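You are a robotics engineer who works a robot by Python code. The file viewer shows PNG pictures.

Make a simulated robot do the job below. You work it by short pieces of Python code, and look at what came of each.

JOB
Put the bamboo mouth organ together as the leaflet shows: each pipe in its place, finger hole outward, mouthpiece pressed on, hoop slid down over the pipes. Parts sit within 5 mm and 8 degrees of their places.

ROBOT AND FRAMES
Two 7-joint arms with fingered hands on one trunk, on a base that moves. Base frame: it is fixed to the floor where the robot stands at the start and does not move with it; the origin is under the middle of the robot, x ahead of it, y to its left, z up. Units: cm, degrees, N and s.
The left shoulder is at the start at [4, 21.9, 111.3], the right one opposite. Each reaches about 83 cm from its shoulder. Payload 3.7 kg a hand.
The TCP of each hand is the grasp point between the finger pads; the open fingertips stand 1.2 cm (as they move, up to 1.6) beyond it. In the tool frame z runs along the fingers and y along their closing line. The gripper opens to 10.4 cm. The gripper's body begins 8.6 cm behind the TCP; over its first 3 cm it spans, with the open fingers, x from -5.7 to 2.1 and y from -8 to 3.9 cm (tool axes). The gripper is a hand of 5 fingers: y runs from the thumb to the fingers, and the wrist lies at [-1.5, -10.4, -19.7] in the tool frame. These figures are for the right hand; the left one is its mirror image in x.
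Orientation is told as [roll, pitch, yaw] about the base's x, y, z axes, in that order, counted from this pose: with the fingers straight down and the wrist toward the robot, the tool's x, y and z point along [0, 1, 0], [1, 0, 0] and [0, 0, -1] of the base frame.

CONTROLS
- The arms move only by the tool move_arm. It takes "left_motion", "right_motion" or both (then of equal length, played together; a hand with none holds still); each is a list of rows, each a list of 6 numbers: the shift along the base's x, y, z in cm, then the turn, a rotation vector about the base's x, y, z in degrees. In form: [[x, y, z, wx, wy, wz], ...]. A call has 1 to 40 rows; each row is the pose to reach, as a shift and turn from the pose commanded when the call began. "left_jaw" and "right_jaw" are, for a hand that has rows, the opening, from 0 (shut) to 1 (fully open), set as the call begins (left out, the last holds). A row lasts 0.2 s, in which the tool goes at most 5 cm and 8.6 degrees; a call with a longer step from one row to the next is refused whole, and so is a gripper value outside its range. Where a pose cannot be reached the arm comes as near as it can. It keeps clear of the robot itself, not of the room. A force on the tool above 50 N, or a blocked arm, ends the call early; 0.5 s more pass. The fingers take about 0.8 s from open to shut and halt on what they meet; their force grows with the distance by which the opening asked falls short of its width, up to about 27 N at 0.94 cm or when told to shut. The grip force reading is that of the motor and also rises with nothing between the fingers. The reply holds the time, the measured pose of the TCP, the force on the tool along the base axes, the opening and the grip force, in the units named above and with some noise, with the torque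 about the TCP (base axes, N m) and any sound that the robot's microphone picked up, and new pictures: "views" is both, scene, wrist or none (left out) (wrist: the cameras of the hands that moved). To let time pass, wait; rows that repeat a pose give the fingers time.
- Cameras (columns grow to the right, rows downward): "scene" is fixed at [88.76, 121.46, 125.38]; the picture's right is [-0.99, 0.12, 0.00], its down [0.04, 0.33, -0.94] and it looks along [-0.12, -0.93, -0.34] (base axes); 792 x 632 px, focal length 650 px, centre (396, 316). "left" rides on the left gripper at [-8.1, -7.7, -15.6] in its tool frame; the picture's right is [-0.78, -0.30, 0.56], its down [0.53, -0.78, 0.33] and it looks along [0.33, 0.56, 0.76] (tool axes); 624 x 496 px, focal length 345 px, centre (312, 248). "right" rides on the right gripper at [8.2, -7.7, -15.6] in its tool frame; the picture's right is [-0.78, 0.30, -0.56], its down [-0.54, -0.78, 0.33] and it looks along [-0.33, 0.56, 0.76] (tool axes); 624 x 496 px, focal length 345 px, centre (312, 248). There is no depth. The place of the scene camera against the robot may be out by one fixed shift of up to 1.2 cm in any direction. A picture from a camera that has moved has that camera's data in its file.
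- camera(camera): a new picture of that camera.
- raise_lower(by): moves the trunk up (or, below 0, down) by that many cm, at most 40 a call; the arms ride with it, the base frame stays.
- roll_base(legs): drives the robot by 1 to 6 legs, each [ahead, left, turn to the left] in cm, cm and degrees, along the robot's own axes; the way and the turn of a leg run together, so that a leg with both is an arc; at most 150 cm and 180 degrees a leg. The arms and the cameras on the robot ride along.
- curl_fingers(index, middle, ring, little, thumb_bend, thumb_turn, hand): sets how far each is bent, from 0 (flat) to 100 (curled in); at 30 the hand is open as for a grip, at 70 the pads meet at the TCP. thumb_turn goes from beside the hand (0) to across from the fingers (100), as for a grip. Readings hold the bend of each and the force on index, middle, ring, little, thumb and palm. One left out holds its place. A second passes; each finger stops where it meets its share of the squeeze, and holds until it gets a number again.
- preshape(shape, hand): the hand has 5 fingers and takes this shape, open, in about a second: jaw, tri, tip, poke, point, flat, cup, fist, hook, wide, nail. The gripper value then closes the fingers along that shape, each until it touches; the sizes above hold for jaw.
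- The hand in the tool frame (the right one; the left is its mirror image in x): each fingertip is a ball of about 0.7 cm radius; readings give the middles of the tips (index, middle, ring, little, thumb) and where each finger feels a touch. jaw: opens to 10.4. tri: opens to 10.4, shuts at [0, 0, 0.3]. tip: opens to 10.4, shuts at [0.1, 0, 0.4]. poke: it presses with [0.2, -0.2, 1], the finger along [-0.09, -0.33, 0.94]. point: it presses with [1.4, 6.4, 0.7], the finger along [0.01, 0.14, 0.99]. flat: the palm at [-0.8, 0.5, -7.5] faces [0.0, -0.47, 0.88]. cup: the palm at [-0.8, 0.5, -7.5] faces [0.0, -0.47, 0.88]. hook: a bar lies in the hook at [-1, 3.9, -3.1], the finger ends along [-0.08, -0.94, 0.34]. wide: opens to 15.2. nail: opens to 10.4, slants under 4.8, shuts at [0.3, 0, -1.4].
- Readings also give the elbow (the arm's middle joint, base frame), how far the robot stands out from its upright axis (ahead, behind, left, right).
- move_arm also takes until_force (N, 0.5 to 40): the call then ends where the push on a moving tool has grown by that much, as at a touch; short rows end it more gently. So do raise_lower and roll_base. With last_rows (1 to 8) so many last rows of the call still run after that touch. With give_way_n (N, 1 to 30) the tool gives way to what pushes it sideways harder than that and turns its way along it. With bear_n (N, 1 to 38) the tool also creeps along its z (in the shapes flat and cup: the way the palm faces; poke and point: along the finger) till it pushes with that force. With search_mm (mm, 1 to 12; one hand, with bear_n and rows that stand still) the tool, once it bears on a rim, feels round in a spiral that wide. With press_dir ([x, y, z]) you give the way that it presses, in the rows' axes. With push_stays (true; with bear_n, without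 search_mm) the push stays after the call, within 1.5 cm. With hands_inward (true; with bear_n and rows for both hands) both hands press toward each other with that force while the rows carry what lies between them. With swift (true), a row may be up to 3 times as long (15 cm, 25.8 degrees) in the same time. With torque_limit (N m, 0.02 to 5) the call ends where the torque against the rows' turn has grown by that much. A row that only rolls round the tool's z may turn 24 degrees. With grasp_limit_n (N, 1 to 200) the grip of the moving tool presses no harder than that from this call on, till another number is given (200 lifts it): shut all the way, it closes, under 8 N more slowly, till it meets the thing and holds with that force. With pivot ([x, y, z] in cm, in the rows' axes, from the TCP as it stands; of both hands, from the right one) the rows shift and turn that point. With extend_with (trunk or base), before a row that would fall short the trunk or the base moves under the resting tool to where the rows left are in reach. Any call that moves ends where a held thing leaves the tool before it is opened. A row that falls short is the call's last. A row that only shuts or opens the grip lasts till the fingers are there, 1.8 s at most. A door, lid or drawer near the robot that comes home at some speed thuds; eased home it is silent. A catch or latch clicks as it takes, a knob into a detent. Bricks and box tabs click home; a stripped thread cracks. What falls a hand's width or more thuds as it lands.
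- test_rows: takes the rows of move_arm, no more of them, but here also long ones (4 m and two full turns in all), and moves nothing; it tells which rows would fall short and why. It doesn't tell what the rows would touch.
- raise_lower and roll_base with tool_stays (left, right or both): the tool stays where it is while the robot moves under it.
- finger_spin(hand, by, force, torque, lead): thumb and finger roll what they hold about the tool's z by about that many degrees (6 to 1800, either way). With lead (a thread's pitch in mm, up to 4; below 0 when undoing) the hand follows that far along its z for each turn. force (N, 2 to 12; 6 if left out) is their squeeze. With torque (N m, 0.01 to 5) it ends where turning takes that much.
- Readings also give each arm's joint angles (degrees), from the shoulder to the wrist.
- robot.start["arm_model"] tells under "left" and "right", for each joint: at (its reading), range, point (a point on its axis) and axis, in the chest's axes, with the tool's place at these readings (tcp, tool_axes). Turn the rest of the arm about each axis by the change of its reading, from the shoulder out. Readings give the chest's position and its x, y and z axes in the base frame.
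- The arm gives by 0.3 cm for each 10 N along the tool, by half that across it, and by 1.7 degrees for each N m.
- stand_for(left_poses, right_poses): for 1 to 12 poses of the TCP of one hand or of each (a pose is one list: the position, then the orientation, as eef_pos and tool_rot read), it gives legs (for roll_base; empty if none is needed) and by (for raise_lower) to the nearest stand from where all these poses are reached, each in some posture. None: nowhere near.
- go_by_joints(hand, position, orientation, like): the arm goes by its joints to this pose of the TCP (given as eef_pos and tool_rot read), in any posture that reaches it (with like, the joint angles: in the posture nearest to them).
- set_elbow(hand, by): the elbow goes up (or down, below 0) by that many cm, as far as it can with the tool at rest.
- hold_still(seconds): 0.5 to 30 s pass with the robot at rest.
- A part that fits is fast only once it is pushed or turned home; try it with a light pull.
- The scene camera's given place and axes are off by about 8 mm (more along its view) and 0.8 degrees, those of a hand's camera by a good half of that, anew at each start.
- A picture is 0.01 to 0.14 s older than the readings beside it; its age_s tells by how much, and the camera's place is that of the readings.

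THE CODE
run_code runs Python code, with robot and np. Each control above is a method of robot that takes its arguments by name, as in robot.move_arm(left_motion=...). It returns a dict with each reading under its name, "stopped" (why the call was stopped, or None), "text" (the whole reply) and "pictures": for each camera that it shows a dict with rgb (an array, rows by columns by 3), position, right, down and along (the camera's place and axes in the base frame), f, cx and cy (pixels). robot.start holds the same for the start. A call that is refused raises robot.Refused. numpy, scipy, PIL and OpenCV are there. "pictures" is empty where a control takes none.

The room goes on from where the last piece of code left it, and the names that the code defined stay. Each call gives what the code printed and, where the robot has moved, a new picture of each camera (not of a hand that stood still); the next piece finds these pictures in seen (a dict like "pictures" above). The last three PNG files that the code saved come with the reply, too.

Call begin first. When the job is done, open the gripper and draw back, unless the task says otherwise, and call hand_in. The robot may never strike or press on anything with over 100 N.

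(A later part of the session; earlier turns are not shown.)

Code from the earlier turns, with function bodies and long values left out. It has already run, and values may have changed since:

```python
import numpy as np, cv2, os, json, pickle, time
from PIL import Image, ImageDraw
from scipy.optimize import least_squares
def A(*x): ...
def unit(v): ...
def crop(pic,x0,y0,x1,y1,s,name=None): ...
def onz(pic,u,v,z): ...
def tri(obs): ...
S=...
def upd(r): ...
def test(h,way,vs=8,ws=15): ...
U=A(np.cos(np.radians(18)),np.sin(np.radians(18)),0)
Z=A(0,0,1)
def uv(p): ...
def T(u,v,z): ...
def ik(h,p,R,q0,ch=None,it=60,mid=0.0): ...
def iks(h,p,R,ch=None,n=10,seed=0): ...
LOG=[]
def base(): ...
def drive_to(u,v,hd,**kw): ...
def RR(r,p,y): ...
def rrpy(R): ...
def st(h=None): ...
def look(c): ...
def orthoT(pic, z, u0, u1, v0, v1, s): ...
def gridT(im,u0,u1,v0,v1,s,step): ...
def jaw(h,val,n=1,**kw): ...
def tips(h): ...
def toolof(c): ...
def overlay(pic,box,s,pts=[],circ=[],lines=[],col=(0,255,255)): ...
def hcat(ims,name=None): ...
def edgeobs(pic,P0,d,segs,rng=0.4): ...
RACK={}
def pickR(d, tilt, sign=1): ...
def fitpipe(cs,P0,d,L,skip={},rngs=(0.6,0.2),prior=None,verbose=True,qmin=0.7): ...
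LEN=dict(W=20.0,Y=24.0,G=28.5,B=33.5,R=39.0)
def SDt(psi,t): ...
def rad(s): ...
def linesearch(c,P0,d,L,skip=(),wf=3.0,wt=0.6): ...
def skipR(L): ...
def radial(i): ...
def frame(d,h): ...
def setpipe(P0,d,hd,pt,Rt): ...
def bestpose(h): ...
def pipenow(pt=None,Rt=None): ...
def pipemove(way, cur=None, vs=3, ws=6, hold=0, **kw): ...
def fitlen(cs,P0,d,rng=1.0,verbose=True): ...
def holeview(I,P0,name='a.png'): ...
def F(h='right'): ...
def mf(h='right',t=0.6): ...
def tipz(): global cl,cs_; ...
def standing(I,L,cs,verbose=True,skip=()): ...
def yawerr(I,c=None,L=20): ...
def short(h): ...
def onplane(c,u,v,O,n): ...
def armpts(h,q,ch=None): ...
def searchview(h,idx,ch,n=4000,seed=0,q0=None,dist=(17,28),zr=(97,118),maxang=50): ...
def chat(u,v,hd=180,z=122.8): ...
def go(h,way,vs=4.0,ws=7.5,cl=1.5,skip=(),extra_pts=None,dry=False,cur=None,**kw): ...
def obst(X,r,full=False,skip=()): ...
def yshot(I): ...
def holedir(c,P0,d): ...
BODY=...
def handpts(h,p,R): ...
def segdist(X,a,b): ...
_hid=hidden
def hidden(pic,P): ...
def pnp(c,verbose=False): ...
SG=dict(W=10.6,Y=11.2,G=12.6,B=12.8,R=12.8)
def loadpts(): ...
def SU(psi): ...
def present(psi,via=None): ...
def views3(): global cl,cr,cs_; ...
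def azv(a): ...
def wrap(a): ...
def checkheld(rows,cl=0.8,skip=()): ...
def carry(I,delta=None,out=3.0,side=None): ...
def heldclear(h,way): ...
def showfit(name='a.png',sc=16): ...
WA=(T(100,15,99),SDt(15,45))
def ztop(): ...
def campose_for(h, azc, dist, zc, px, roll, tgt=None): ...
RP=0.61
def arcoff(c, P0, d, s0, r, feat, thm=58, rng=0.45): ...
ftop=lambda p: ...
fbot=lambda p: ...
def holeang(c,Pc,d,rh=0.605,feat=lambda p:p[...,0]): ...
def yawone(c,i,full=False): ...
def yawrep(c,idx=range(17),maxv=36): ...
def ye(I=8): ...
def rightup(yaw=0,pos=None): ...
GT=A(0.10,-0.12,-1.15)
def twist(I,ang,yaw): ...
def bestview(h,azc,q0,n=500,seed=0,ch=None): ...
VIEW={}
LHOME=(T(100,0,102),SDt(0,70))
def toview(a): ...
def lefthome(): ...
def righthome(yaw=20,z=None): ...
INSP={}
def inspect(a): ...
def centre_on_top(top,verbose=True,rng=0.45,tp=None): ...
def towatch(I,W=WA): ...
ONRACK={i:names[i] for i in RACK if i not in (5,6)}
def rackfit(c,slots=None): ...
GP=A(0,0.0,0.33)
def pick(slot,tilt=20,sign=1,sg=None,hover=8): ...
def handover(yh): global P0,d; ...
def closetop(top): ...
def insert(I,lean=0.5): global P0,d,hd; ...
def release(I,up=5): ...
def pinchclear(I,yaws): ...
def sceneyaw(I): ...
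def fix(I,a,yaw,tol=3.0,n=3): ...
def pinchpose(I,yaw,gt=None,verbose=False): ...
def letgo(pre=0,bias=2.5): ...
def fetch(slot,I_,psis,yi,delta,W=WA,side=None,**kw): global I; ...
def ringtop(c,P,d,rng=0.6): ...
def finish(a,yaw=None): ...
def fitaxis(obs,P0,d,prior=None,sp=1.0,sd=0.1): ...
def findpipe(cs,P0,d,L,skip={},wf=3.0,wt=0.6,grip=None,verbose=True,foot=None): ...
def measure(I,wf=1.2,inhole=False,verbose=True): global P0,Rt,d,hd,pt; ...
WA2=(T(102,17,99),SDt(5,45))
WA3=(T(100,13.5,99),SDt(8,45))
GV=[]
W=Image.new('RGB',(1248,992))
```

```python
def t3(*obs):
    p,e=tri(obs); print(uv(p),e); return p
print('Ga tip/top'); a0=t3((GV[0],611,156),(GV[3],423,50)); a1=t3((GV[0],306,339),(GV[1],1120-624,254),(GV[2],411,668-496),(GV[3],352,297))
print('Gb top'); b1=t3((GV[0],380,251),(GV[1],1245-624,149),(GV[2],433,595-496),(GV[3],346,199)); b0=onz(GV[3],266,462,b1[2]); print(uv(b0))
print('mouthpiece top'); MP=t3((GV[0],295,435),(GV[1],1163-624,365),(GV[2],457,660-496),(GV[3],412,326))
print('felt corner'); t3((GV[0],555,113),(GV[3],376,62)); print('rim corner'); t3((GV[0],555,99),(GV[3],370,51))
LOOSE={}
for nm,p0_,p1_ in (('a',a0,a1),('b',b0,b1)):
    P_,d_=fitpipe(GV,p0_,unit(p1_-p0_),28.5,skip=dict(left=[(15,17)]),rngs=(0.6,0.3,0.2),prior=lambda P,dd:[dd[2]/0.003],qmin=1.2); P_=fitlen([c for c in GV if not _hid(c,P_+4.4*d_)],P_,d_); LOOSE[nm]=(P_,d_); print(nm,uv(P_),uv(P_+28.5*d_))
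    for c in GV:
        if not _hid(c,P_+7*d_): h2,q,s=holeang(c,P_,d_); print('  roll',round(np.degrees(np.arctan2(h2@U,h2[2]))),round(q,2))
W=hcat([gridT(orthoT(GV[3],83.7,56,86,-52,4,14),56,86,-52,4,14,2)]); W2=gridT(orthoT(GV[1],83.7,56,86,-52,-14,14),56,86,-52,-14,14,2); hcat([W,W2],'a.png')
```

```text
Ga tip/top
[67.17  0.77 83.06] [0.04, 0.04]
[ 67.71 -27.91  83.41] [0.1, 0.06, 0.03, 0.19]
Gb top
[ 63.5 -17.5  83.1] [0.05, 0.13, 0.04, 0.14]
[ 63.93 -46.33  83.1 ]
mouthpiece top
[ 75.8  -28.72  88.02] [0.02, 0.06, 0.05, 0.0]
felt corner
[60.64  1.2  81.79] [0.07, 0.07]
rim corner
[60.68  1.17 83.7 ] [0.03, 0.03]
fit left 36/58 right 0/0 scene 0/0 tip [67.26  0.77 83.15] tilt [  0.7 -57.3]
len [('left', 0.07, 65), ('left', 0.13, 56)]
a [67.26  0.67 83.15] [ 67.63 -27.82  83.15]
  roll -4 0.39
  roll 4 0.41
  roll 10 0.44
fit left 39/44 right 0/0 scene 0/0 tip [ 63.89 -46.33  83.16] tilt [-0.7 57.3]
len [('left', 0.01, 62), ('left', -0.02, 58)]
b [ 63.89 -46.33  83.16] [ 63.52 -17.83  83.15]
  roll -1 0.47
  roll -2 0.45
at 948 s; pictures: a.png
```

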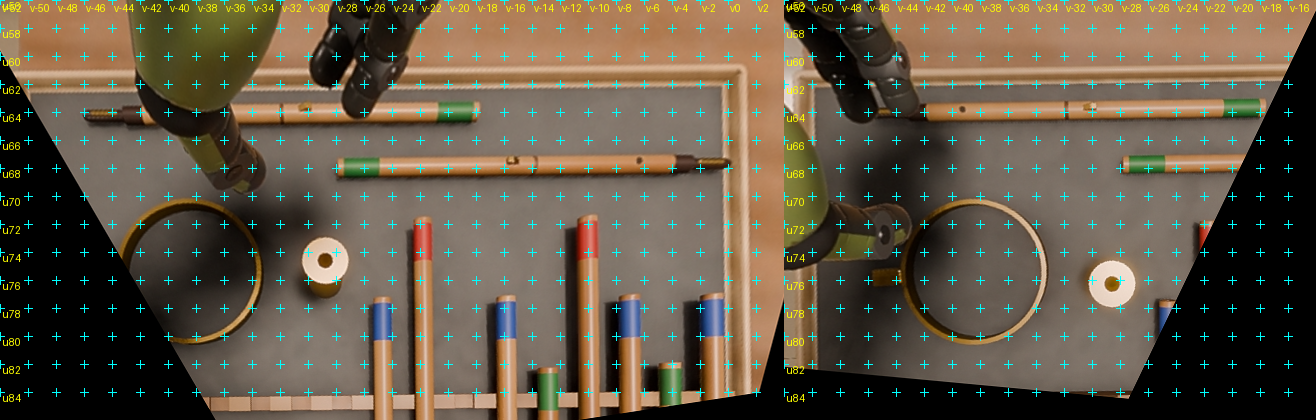

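```python
import inspect as _insp
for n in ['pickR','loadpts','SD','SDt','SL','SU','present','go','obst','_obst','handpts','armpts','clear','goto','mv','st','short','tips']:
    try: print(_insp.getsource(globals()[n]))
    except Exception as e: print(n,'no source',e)
print(GP,GT,SG,LHOME,uv(LHOME[0]),rrpy(LHOME[1]))
for k,w in dict(WA=WA,WA2=WA2,WA3=WA3).items(): print(k,[(uv(p),rrpy(R)) for p,R in (w if isinstance(w,list) else [w])])
print({k:(v[0],uv(v[1]),rrpy(v[2])) for k,v in VIEW.items()})
```

```text
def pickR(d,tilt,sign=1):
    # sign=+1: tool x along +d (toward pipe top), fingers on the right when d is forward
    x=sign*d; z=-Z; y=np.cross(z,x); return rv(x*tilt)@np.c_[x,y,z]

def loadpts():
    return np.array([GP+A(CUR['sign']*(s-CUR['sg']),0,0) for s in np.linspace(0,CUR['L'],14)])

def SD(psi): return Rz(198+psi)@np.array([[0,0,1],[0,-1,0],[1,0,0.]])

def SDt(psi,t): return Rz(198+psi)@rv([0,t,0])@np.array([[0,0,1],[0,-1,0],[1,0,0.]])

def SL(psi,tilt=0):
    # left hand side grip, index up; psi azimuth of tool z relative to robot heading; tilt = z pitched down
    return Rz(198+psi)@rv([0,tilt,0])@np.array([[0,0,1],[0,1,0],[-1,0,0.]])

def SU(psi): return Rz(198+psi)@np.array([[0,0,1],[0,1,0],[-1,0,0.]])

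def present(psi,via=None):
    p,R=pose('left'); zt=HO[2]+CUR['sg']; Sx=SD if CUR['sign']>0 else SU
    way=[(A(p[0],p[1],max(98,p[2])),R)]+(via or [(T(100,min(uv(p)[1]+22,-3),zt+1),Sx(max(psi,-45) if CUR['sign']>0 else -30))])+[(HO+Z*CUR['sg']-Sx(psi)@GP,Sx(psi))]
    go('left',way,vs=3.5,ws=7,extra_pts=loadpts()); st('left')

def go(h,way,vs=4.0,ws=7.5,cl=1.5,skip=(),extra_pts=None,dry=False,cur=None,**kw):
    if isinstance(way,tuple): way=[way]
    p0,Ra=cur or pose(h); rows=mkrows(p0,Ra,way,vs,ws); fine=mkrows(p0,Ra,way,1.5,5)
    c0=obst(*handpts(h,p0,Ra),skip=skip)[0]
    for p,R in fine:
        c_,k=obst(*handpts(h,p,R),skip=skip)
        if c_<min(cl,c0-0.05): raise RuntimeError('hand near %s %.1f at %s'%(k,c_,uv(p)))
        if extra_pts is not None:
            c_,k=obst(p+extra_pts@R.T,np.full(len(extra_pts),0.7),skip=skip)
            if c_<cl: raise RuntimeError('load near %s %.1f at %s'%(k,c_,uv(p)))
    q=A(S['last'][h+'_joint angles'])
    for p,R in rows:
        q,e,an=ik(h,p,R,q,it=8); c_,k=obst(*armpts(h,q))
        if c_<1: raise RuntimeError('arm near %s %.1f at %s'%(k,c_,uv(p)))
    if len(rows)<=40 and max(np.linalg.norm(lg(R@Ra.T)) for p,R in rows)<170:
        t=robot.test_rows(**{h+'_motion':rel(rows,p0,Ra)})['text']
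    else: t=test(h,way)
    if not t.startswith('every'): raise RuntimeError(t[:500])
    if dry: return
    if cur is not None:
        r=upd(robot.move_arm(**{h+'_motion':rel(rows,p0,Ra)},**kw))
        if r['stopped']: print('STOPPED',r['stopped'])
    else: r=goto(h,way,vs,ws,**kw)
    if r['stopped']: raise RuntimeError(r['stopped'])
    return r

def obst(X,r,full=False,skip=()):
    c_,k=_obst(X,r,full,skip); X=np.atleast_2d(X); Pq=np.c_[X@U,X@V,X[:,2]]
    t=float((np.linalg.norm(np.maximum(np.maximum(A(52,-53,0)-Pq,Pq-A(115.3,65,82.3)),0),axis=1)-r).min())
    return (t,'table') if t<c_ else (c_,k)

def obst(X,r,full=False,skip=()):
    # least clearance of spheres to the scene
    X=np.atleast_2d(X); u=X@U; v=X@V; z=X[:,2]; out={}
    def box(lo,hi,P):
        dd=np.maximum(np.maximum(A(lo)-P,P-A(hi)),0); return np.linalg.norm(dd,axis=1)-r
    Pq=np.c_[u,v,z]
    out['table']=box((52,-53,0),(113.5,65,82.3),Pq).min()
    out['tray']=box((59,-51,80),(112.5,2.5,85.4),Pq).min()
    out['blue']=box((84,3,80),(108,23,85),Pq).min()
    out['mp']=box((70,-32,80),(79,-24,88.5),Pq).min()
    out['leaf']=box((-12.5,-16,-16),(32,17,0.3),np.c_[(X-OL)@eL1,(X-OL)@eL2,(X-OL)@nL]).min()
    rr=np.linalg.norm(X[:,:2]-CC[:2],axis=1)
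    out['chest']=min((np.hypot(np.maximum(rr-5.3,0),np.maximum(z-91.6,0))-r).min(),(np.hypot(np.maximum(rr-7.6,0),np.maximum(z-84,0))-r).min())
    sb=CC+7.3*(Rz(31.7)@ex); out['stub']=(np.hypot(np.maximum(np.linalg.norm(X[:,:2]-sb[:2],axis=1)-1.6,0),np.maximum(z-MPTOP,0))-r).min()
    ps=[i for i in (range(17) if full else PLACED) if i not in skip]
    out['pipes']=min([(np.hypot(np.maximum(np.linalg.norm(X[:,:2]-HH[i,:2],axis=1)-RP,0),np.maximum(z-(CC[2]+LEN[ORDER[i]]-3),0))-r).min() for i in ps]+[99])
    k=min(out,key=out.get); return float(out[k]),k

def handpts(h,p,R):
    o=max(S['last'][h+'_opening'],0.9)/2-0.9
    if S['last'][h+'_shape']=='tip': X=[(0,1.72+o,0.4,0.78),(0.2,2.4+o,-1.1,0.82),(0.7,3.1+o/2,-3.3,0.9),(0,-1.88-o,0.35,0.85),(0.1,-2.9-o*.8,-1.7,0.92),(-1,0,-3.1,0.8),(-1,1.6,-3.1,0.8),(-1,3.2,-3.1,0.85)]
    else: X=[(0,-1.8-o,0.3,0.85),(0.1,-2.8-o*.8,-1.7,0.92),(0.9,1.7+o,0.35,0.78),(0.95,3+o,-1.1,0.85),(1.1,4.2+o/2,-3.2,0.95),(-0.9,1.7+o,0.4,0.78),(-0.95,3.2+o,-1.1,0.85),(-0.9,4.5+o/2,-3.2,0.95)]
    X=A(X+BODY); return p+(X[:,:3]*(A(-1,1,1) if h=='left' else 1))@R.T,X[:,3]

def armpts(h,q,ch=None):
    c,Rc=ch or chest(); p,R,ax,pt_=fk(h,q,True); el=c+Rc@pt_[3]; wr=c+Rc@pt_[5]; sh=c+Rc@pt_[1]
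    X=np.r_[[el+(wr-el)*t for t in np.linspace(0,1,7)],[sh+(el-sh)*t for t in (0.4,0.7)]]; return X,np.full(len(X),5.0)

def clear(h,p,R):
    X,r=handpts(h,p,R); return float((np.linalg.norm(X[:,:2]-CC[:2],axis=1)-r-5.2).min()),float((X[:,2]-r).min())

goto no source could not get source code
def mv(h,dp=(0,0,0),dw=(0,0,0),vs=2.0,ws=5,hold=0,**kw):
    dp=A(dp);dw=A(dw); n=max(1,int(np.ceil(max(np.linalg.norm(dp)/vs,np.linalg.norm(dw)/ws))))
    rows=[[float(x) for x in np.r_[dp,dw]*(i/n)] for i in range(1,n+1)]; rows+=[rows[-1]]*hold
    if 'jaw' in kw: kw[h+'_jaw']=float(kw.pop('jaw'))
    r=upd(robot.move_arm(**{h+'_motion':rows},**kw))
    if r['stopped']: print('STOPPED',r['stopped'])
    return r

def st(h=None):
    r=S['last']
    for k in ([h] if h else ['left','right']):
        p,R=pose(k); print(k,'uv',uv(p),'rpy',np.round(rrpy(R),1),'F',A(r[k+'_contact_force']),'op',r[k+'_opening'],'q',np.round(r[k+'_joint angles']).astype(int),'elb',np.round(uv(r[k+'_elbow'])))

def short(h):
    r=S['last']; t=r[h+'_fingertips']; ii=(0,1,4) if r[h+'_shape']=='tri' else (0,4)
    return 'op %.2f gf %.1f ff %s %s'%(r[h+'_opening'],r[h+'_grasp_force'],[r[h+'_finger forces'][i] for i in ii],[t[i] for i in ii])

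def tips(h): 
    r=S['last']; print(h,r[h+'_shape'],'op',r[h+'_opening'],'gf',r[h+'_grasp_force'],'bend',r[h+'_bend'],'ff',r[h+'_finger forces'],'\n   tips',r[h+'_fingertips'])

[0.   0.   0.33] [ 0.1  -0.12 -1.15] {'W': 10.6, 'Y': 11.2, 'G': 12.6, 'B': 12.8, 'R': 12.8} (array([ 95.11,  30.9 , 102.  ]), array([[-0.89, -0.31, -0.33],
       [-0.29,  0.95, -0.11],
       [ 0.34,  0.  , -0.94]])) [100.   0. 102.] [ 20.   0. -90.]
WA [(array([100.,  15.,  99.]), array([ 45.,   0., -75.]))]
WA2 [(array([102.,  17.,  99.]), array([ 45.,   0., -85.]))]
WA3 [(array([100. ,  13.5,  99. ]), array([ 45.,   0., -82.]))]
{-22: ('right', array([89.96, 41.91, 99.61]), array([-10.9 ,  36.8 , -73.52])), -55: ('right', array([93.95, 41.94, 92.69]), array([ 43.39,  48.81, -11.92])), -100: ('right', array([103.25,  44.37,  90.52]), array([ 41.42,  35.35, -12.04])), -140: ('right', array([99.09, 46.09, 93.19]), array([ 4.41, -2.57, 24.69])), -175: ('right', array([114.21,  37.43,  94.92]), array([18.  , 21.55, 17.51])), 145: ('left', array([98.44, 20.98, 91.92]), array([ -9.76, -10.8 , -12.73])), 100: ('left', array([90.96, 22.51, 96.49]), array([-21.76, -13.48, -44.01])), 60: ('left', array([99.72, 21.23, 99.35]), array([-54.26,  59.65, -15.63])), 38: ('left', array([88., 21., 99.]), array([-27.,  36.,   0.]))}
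at 948 s; pictures: none, as the robot has not moved
```

```python
st(); base()
c1=look('left'); c2=look('scene')
from PIL import Image
Image.fromarray(c1['rgb']).resize((1248,992)).save('a.png'); Image.fromarray(c2['rgb']).save('b.png')
print(LOOSE, BODY)
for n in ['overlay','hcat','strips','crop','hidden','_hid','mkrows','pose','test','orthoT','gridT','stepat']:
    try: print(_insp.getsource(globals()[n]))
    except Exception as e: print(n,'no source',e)
```

```text
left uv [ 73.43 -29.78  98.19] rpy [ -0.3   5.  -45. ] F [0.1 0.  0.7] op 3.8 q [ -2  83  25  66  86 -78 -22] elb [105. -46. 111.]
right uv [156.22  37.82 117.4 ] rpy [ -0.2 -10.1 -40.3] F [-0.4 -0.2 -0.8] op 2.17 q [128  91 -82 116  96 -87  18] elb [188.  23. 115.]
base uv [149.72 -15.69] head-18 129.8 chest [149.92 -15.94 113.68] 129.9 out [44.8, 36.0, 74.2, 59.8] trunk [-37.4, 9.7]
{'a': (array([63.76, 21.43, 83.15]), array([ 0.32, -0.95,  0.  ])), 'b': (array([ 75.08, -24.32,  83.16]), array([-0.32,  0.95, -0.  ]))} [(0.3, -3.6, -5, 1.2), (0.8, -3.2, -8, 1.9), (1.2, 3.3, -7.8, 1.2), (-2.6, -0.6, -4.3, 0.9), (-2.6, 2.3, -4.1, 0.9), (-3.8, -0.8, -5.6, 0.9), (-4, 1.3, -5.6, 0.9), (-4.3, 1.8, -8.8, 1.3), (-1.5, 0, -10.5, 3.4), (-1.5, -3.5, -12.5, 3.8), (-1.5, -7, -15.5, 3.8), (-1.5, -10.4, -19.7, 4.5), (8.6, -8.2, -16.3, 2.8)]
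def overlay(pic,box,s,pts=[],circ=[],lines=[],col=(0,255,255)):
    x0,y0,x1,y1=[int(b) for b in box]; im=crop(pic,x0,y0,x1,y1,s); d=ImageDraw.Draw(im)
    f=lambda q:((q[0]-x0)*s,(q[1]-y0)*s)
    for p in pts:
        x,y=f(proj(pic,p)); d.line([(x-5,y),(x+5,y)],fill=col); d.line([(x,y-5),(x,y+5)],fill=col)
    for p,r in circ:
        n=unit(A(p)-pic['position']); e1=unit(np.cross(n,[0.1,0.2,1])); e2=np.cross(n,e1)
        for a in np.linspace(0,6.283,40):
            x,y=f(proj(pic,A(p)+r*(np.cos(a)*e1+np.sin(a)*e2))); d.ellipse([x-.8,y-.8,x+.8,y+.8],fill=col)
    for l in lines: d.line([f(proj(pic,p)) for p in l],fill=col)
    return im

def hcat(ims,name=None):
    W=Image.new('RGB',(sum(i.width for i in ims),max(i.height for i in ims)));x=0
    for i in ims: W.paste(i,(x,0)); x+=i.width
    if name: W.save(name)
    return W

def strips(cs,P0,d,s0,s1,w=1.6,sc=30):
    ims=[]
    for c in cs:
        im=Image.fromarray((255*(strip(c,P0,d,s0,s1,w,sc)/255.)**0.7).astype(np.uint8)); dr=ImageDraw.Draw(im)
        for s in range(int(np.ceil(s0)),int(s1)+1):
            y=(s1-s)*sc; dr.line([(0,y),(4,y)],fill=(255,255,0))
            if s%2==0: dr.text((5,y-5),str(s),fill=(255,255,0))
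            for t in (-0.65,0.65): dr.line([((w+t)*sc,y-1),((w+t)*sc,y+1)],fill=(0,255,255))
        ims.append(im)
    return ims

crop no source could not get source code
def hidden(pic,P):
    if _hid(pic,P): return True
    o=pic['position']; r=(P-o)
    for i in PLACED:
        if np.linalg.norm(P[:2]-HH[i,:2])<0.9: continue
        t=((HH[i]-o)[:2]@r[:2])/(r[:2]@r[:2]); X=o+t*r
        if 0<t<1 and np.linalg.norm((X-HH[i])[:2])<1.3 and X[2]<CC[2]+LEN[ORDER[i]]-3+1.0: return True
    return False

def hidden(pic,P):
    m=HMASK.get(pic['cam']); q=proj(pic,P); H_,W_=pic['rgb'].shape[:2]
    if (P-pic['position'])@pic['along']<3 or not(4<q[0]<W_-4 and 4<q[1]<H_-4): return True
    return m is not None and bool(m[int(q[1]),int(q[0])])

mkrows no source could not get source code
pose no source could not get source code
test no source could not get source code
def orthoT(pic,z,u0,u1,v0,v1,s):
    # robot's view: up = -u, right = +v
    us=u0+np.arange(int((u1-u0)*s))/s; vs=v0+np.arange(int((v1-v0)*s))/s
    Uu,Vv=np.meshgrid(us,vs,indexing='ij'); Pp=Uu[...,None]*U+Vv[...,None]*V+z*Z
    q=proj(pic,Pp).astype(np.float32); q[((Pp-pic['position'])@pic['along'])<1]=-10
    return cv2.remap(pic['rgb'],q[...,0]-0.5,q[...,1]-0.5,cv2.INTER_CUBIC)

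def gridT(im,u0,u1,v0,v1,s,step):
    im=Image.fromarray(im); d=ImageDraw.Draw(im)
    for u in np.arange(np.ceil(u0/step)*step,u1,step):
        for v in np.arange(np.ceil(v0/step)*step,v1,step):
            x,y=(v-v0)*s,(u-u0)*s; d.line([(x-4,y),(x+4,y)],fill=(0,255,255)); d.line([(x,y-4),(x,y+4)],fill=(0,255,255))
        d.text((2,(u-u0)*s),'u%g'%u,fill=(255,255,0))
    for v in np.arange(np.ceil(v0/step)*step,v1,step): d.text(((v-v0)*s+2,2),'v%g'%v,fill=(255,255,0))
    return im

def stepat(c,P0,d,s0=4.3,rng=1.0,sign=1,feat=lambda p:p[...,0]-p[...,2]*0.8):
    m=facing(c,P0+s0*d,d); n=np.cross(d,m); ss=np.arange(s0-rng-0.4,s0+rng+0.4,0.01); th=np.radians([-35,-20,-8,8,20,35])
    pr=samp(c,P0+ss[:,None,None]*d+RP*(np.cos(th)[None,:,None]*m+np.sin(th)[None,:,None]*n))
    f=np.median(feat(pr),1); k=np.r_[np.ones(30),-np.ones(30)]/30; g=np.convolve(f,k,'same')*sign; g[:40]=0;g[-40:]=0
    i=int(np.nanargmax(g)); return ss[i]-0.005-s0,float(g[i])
at 948 s; pictures: a.png, b.png
```

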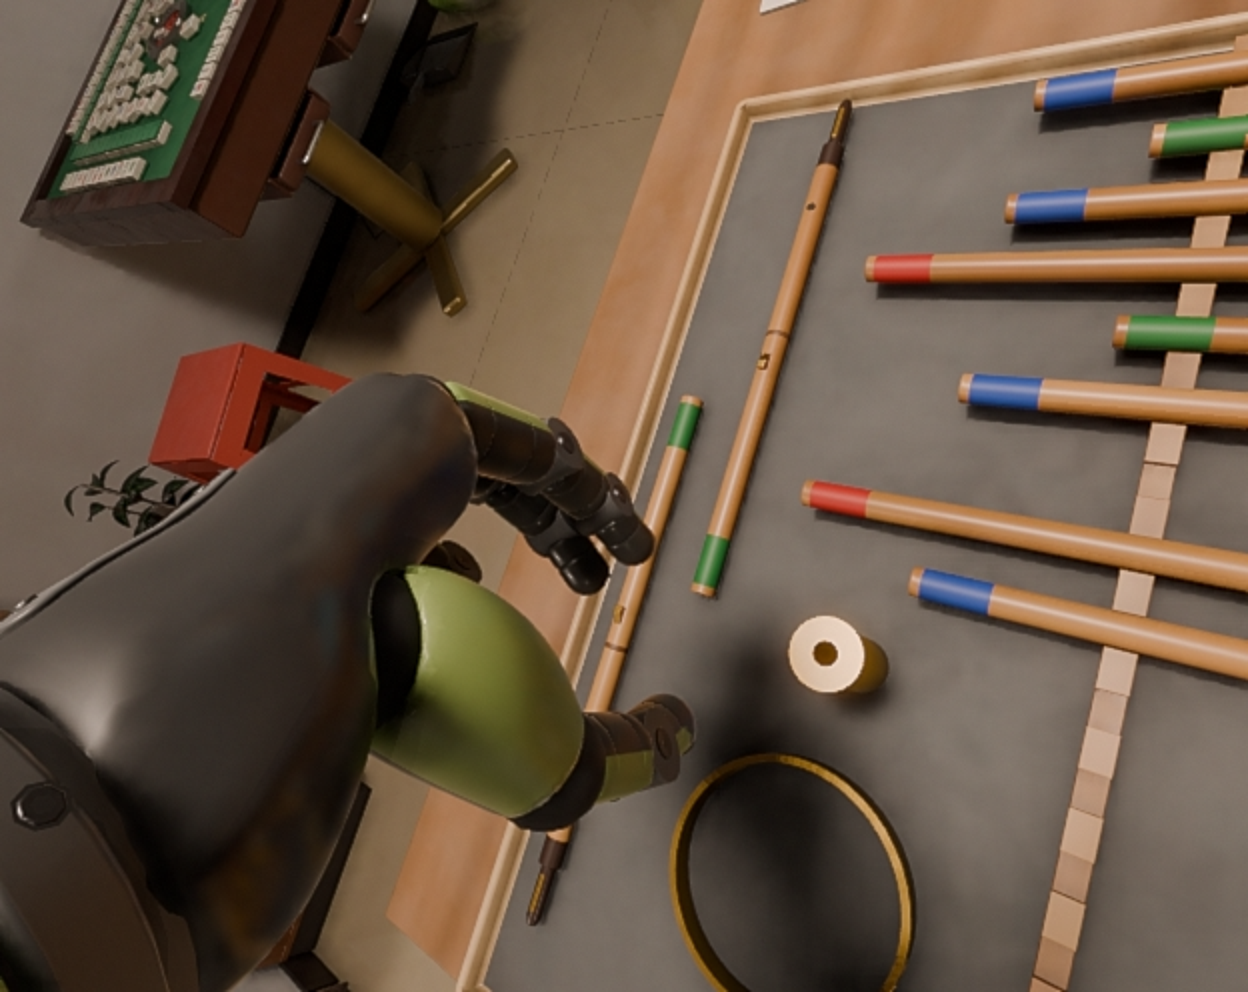

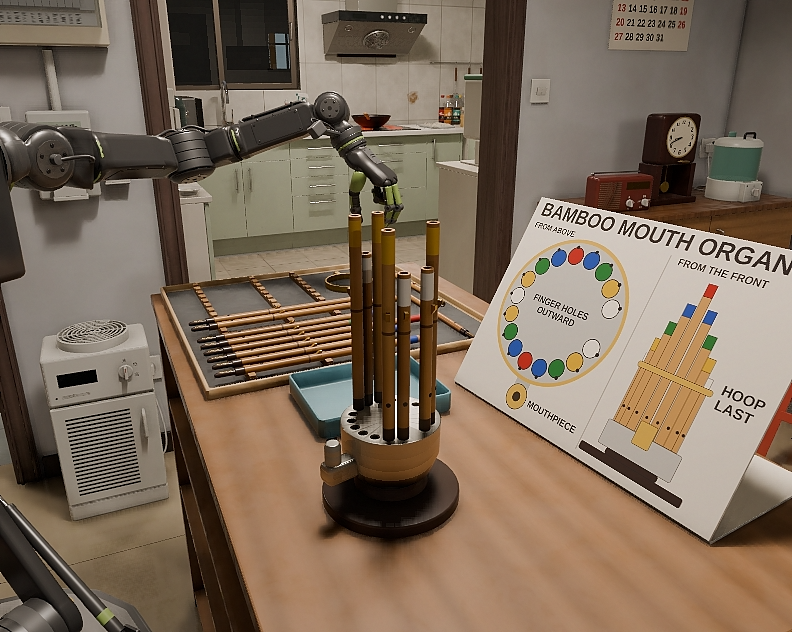

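```python
q0=A(S['last']['left_joint angles'])
for key,sign,sgs in (('a',1,(13.2,)),('b',-1,(12.6,)),('b',1,(12.6,))):
    P0,d=LOOSE[key]
    for sg in sgs:
        for tilt in (0,8,15,-8):
            Rp=pickR(d,tilt,sign); p=P0+sg*d-Rp@GP
            q,e,an=ik('left',p,Rp,q0,it=40); print(key,sign,tilt,uv(p),np.round(rrpy(Rp)),'e %.2f an %.1f'%(e,an),np.round(q), 'hole in tool',np.round(Rp.T@Z,2))
P0,d=LOOSE['a']; Rp=pickR(d,0,1); p=P0+13.2*d-Rp@GP
print(test('left',[(p+Z*10,Rp),(p,Rp)]))
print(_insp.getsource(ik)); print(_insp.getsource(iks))
```

```text
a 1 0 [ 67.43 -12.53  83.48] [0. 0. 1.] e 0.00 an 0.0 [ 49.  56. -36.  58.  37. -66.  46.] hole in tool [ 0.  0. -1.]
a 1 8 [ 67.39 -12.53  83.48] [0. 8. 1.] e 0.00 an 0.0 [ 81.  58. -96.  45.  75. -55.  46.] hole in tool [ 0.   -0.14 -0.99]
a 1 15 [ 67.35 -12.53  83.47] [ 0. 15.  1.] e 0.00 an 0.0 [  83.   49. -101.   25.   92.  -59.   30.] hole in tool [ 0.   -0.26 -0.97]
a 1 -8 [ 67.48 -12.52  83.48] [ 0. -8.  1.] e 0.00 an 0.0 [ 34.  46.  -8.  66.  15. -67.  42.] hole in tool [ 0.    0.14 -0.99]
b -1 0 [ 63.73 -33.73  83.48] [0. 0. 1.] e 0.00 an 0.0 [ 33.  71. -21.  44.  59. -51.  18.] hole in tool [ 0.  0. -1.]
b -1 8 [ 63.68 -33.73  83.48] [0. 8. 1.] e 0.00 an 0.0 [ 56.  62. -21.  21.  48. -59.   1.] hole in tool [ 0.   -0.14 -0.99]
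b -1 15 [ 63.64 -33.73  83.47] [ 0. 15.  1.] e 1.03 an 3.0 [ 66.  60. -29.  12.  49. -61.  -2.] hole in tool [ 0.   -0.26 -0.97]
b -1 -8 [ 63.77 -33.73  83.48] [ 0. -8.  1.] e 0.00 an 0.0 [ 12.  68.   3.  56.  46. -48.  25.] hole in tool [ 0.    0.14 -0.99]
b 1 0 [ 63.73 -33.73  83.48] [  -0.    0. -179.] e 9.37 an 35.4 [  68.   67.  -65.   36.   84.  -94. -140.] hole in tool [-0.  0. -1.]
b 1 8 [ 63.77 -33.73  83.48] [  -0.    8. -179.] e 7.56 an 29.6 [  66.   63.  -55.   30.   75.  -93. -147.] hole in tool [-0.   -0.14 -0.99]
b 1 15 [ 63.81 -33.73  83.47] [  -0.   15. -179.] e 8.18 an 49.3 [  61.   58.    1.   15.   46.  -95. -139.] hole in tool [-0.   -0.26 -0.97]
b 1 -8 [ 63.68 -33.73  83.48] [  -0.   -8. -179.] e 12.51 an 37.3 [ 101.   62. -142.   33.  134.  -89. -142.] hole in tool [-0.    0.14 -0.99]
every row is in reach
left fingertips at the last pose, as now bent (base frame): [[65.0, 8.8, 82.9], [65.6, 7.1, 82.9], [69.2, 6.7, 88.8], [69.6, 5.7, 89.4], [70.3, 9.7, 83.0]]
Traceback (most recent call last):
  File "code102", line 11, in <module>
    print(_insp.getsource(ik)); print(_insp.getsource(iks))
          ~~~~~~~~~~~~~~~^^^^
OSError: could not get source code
at 948 s; pictures: scene
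```

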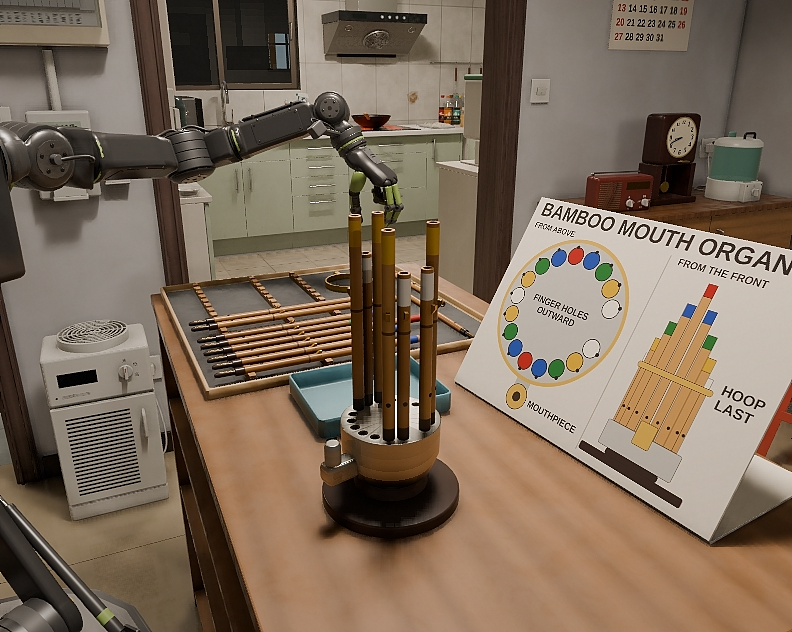

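```python
def loosefit(c,P0,d,sg,L=28.5,rng=0.6):
    # lateral offset on the known height
    for r_ in (rng,0.25):
        ob=[o for o in edgeobs(c,P0,d,[(s,s+1.0,RP) for s in np.arange(4.6,L-1.5,1.0)],r_) if o['q']>1.0 and abs(o['w']-1.23)<0.25]
        hn=np.cross(Z,d)
        so=least_squares(lambda z:[(z[0]+z[1]*(o['s']-sg))*(hn@o['n'])-o['c'] for o in ob],[np.median([o['c']/(hn@o['n']) for o in ob]),0],loss='cauchy',f_scale=0.03)
        a,b=so.x; Pg=P0+sg*d+a*hn; d=unit(d+b*hn); P0=Pg-sg*d
    print('loose n',len(ob),'res',np.round(np.median(np.abs(so.fun)),3))
    if not _hid(c,P0+4.4*d): P0=fitlen([c],P0,d,verbose=False)
    return P0,d
P0,d=LOOSE['a']; sg=13.2; Rp=pickR(d,0,1); p=P0+sg*d-Rp@GP
jaw('left',0.2,grasp_limit_n=10)
go('left',[(p+Z*12,Rp),(p+Z*3.5,Rp)],vs=2.5,cl=-0.5)
c=look('left'); pt,Rt=toolof(c); Pk,dk=loosefit(c,P0,d,sg); print(uv(Pk),uv(dk),'off',Rt.T@(Pk+sg*dk-pt)-GP, 'tool',uv(pt),rrpy(Rt)); st('left'); tips('left')
overlay(c,(0,0,624,496),2,lines=[[Pk,Pk+28.5*dk]]).save('a.png')
```

```text
loose n 8 res 0.001
[67.88  1.69 83.15] [ 0.01 -1.    0.  ] off [-0.86 -0.75  3.34] tool [ 67.28 -12.36  86.82] [ 0.21 -0.06  0.46]
left uv [ 67.28 -12.35  86.79] rpy [ 0.2 -0.1  0.5] F [-0.2 -0.2  0.3] op 2.01 q [-65 130  16  60  97 -32  65] elb [100. -27. 121.]
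left tri op 2.01 gf 0.0 bend [61.0, 62.0, 95.0, 96.0, 63.0, 100.0] ff [0.1, 0.0, 0.0, 0.0, 0.0, 0.0] 
   tips [[-1.01, 1.82, 0.38], [0.89, 1.84, 0.41], [2.51, -0.74, -5.5], [3.65, -0.83, -6.19], [0.05, -1.81, 0.38]]
at 952 s; pictures: scene, left, a.png
```

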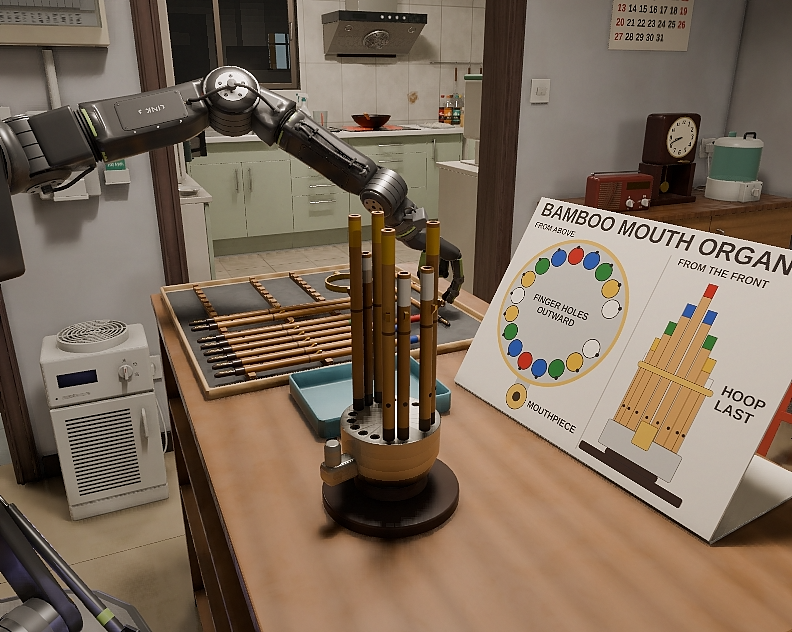

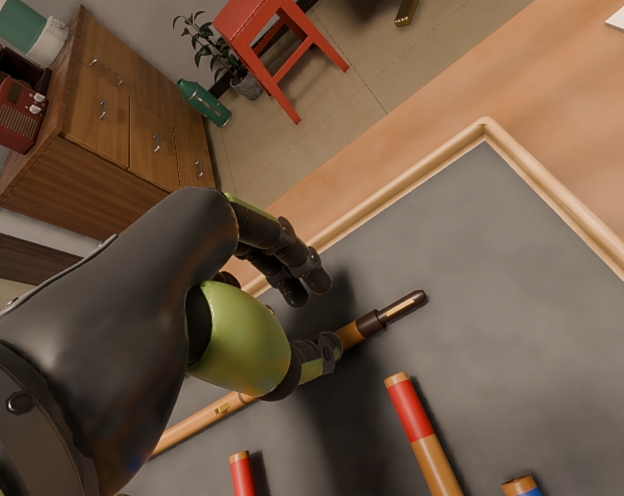

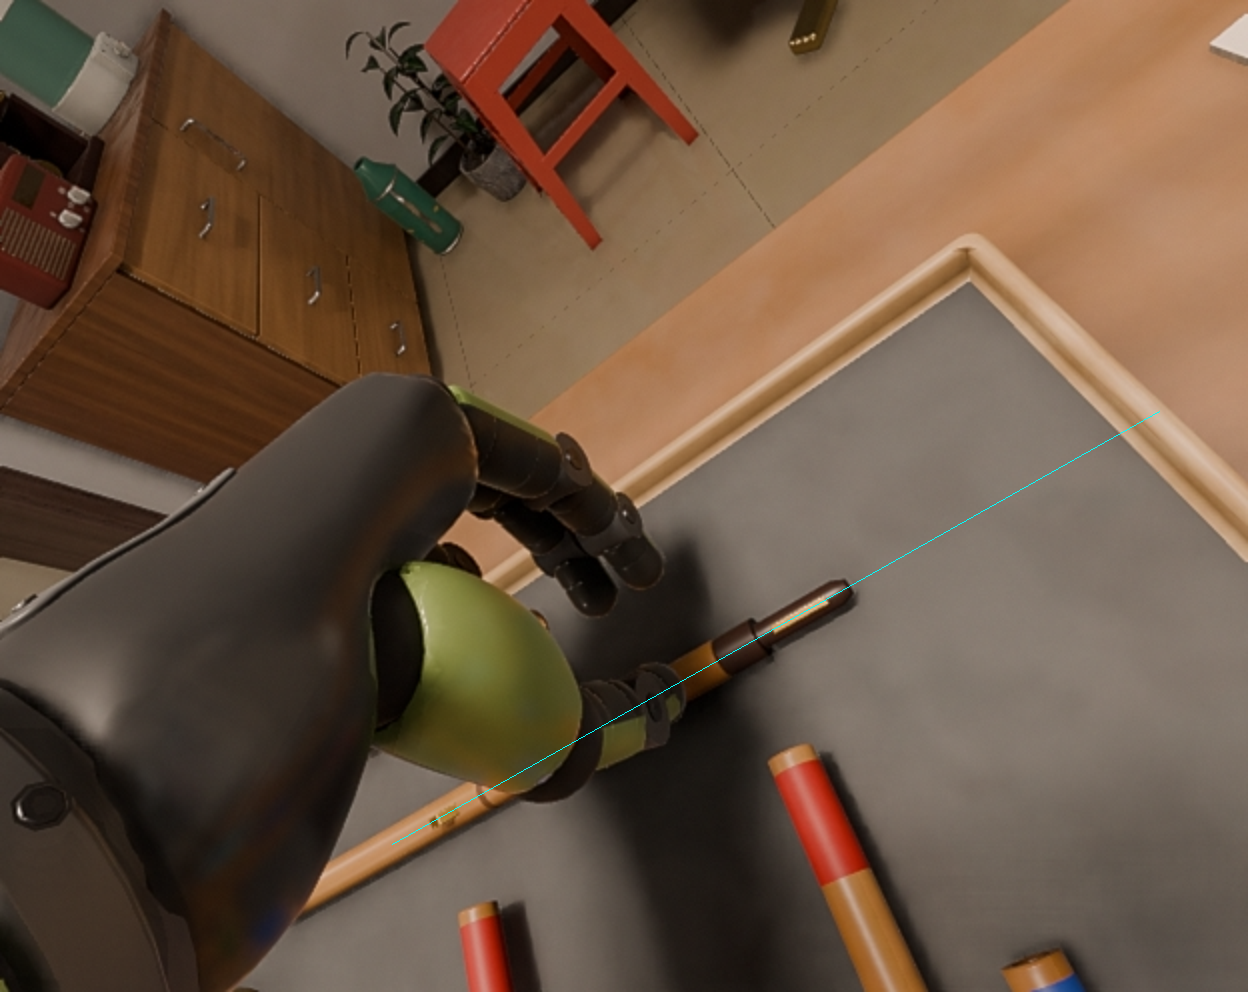

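```python
c3=look('scene'); c=look('left')
hcat([crop(c2,300,250,500,370,4),crop(c3,300,250,500,370,4)],'a.png')
overlay(c,(0,0,624,496),2,lines=[[RACK[i][0],RACK[i][0]+LEN[k]*RACK[i][1]] for i,k in ONRACK.items()]+[[LOOSE[k][0],LOOSE[k][0]+28.5*LOOSE[k][1]] for k in 'ab']).save('b.png')
print(S['last']['text'][:1500])
print(LOG[-3:] if isinstance(LOG,list) else type(LOG))
```

```text
the shoulder); short by 0.8 cm and 1.0 degrees)', 'left_touch': [[-0.8, 0.53, 0.38], [0.93, 0.63, 0.33], None, None, [-0.05, -0.64, 0.34]], 'right_touch': [[0.1, 0.64, 0.43], None, None, None, [0.12, -0.57, 0.3]], 'stopped in row 3 (right hand)': 'the held thing left the tool; the commanded pose is now the measured one', 'stopped in row 5 (right hand)': 'the held thing left the tool; the commanded pose is now the measured one'}, ('raw', (0.5, 0.5, 0)): (array([ 72.63,  19.21, 102.25]), array([[ 0.03,  0.91, -0.42],
       [ 0.83, -0.26, -0.5 ],
       [-0.56, -0.33, -0.76]]))}, {'position': array([ 88.76, 121.46, 125.38]), 'right': array([-0.99,  0.12,  0.  ]), 'down': array([ 0.04,  0.33, -0.94]), 'along': array([-0.12, -0.93, -0.34]), 'f': 650.2, 'cx': 396.0, 'cy': 316.0, 'age_s': 0.096, 'rgb': array([[[ 96,  90,  83],
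        [ 85,  80,  74],
        [ 87,  83,  76],
        ...,
        [ 64,  57,  48],
        [ 64,  57,  48],
        [ 63,  56,  48]],

       [[ 95,  90,  83],
        [ 87,  82,  76],
        [ 88,  84,  78],
        ...,
        [ 64,  56,  48],
        [ 63,  56,  47],
        [ 62,  54,  46]],

       [[ 94,  89,  82],
        [ 94,  89,  84],
        [ 66,  61,  55],
        ...,
        [ 64,  56,  48],
        [ 66,  58,  49],
        [ 65,  57,  48]],

       ...,

       [[ 93,  85,  76],
        [ 86,  78,  70],
        [ 85,  78,  71],
        ...,
        [165, 120,  80],
        [156, 111,  71],
        [135,  89,  50]],

       [[ 89,  81,  73],
        [ 84,  76,  69],
        [ 81,  74,  67],
        ...,
        [142,  96,  55],
        [130,  84,  43],
        [150, 104,  63]],

       [[ 81,  74,  65],
        [ 77,  70,  63],
        [ 74,  68,  60],
        ...,
        [144,  96,  54],
        [142,  95,  54],
        [117,  71,  30]]], shape=(632, 792, 3), dtype=uint8), 'cam': 'scene', 'st': {'stopped': None, 't': 952.5, 'left_eef_pos': [67.8, 9.04, 86.79], 'left_tool_rot': [0.2, -0.1, -161.5], 'left_contact_force': [-0.2, -0.2, 0.3], 'left_torque': [-0.01, -0.03, 0.0], 'left_opening': 2.01, 'left_grasp_force': 0.0, 'left_shape': 'tri', 'left_bend': [61.0, 62.0, 95.0, 96.0, 63.0, 100.0], 'left_finger forces': [0.1, 0.0, 0.0, 0.0, 0.0, 0.0], 'left_fingertips': [[-1.01, 1.82, 0.38], [0.89, 1.84, 0.41], [2.51, -0.74, -5.5], [3.65, -0.83, -6.19], [0.05, -1.81, 0.38]], 'left_joint angles': [-64.6, 129.9, 16.0, 60.5, 97.0, -32.2, 65.3], 'left_elbow': [103.24, 4.99, 121.06], 'right_eef_pos': [136.65, 84.34, 117.3], 'right_tool_rot': [-0.1, -10.0, 157.7], 'right_contact_force': [-0.1, 0.1, -0.4], 'right_torque': [-0.05, 0.01, 0.03], 'right_opening': 2.17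, 'right_grasp_force': 0.0, 'right_shape': 'tip', 'right_bend': [61.0, 93.0, 95.0, 96.0, 61.0, 100.0], 'right_finger forces': [0.0, 0.0, 0.0, 0.0, 0.1, 0.0], 'right_fingertips': [[-0.03, 1.68, 0.37], [-0.85, -0.37, -4.67], [-2.44, -0.69, -5.52], [-3.58, -0.87, -6.22], [0.0, -1.8, 0.29]], 'right_joint angles': [128.3, 91.0, -81.9, 116.0, 96.4, -86.7, 18.0], 'right_elbow': [171.95, 79.31, 115.31], 'trunk travel left (down, up)': [-37.4, 9.7], 'robot x, y, heading': [147.23, 31.34, 147.8], 'stands out': [60.0, 35.8, 66.8, 59.9], 'chest position': [147.31, 31.31, 113.96], 'chest axes': [[-0.8471, 0.5314, -0.0012], [-0.5314, -0.8471, -0.0002], [-0.0011, 0.0005, 1.0]], "right joints allow a turn about the tool's z of": [60.0, -100.0], "left joints allow a turn about the tool's z of": [20.0, -20.0], 'taken': '', 'left hand out of reach, approached as far as the arm can': 'row 1', 'left_mean force': [0.01, 0.09, 0.06], 'right_mean force': [-0.11, 0.09, -0.01], 'right hand out of reach, approached as far as the arm can': 'row 3 (row 3: joint 7 at its end (1 is at the shoulder); short by 0.8 cm and 1.0 degrees)', 'left_touch': [[-0.8, 0.53, 0.38], [0.93, 0.63, 0.33], None, None, [-0.05, -0.64, 0.34]], 'right_touch': [[0.1, 0.64, 0.43], None, None, None, [0.12, -0.57, 0.3]], 'stopped in row 3 (right hand)': 'the held thing left the tool; the commanded pose is now the measured one', 'stopped in row 5 (right hand)': 'the held thing left the tool; the commanded pose is now the measured one'}, ('raw', (0.5, 0.5, 0)): (array([ 88.76, 121.46, 125.38]), array([[-0.99,  0.04, -0.12],
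       [ 0.12,  0.33, -0.93],
       [ 0.  , -0.94, -0.34]]))}, {'position': array([ 72.65,  19.27, 102.31]), 'right': array([ 0.04,  0.83, -0.56]), 'down': array([ 0.91, -0.26, -0.33]), 'along': array([-0.42, -0.5 , -0.76]), 'f': 345.3, 'cx': 312.0, 'cy': 248.0, 'age_s': 0.022, 'rgb': array([[[168, 155, 138],
        [166, 153, 137],
        [164, 151, 135],
        ...,
        [194, 137,  92],
        [195, 138,  93],
        [197, 140,  94]],

       [[168, 153, 137],
        [167, 153, 137],
        [166, 151, 137],
        ...,
        [195, 139,  93],
        [197, 141,  96],
        [199, 142,  98]],

       [[169, 154, 138],
        [167, 152, 137],
        [165, 150, 137],
        ...,
        [198, 142,  98],
        [198, 142,  98],
        [199, 143,  99]],

       ...,

       [[104, 101,  47],
        [103,  99,  50],
        [ 90,  86,  47],
        ...,
        [104,  94,  86],
        [104,  94,  85],
        [103,  93,  85]],

       [[103, 100,  47],
        [103, 101,  49],
        [103, 100,  55],
        ...,
        [105,  94,  86],
        [104,  93,  85],
        [103,  93,  84]],

       [[106, 104,  52],
        [ 99,  98,  45],
        [101,  99,  50],
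        ...,
        [104,  93,  84],
        [105,  94,  85],
        [104,  93,  84]]], shape=(496, 624, 3), dtype=uint8), 'cam': 'left', 'st': {'stopped': None, 't': 952.5, 'left_eef_pos': [67.8, 9.04, 86.79], 'left_tool_rot': [0.2, -0.1, -161.5], 'left_contact_force': [-0.2, -0.2, 0.3], 'left_torque': [-0.01, -0.03, 0.0], 'left_opening': 2.01, 'left_grasp_force': 0.0, 'left_shape': 'tri', 'left_bend': [61.0, 62.0, 95.0, 96.0, 63.0, 100.0], 'left_finger forces': [0.1, 0.0, 0.0, 0.0, 0.0, 0.0], 'left_fingertips': [[-1.01, 1.82, 0.38], [0.89, 1.84, 0.41], [2.51, -0.74, -5.5], [3.65, -0.83, -6.19], [0.05, -1.81, 0.38]], 'left_joint angles': [-64.6, 129.9, 16.0, 60.5, 97.0, -32.2, 65.3], 'left_elbow': [103.24, 4.99, 121.06], 'right_eef_pos': [136.65, 84.34, 117.3], 'right_tool_rot': [-0.1, -10.0, 157.7], 'right_contact_force': [-0.1, 0.1, -0.4], 'right_torque': [-0.05, 0.01, 0.03], 'right_opening': 2.17, 'right_grasp_force': 0.0, 'right_shape': 'tip', 'right_bend': [61.0, 93.0, 95.0, 96.0, 61.0, 100.0], 'right_finger forces': [0.0, 0.0, 0.0, 0.0, 0.1, 0.0], 'right_fingertips': [[-0.03, 1.68, 0.37], [-0.85, -0.37, -4.67], [-2.44, -0.69, -5.52], [-3.58, -0.87, -6.22], [0.0, -1.8, 0.29]], 'right_joint angles': [128.3, 91.0, -81.9, 116.0, 96.4, -86.7, 18.0], 'right_elbow': [171.95, 79.31, 115.31], 'trunk travel left (down, up)': [-37.4, 9.7], 'robot x, y, heading': [147.23, 31.34, 147.8], 'stands out': [60.0, 35.8, 66.8, 59.9], 'chest position': [147.31, 31.31, 113.96], 'chest axes': [[-0.8471, 0.5314, -0.0012], [-0.5314, -0.8471, -0.0002], [-0.0011, 0.0005, 1.0]], "right joints allow a turn about the tool's z of": [60.0, -100.0], "left joints allow a turn about the tool's z of": [20.0, -20.0], 'taken': '', 'left hand out of reach, approached as far as the arm can': 'row 1',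 'left_mean force': [0.01, 0.09, 0.06], 'right_mean force': [-0.11, 0.09, -0.01], 'right hand out of reach, approached as far as the arm can': 'row 3 (row 3: joint 7 at its end (1 is at the shoulder); short by 0.8 cm and 1.0 degrees)', 'left_touch': [[-0.8, 0.53, 0.38], [0.93, 0.63, 0.33], None, None, [-0.05, -0.64, 0.34]], 'right_touch': [[0.1, 0.64, 0.43], None, None, None, [0.12, -0.57, 0.3]], 'stopped in row 3 (right hand)': 'the held thing left the tool; the commanded pose is now the measured one', 'stopped in row 5 (right hand)': 'the held thing left the tool; the commanded pose is now the measured one'}, ('raw', (0.5, 0.5, 0)): (array([ 72.63,  19.21, 102.25]), array([[ 0.03,  0.91, -0.42],
       [ 0.83, -0.26, -0.5 ],
       [-0.56, -0.33, -0.76]]))}]
at 952 s; pictures: a.png, b.png
```

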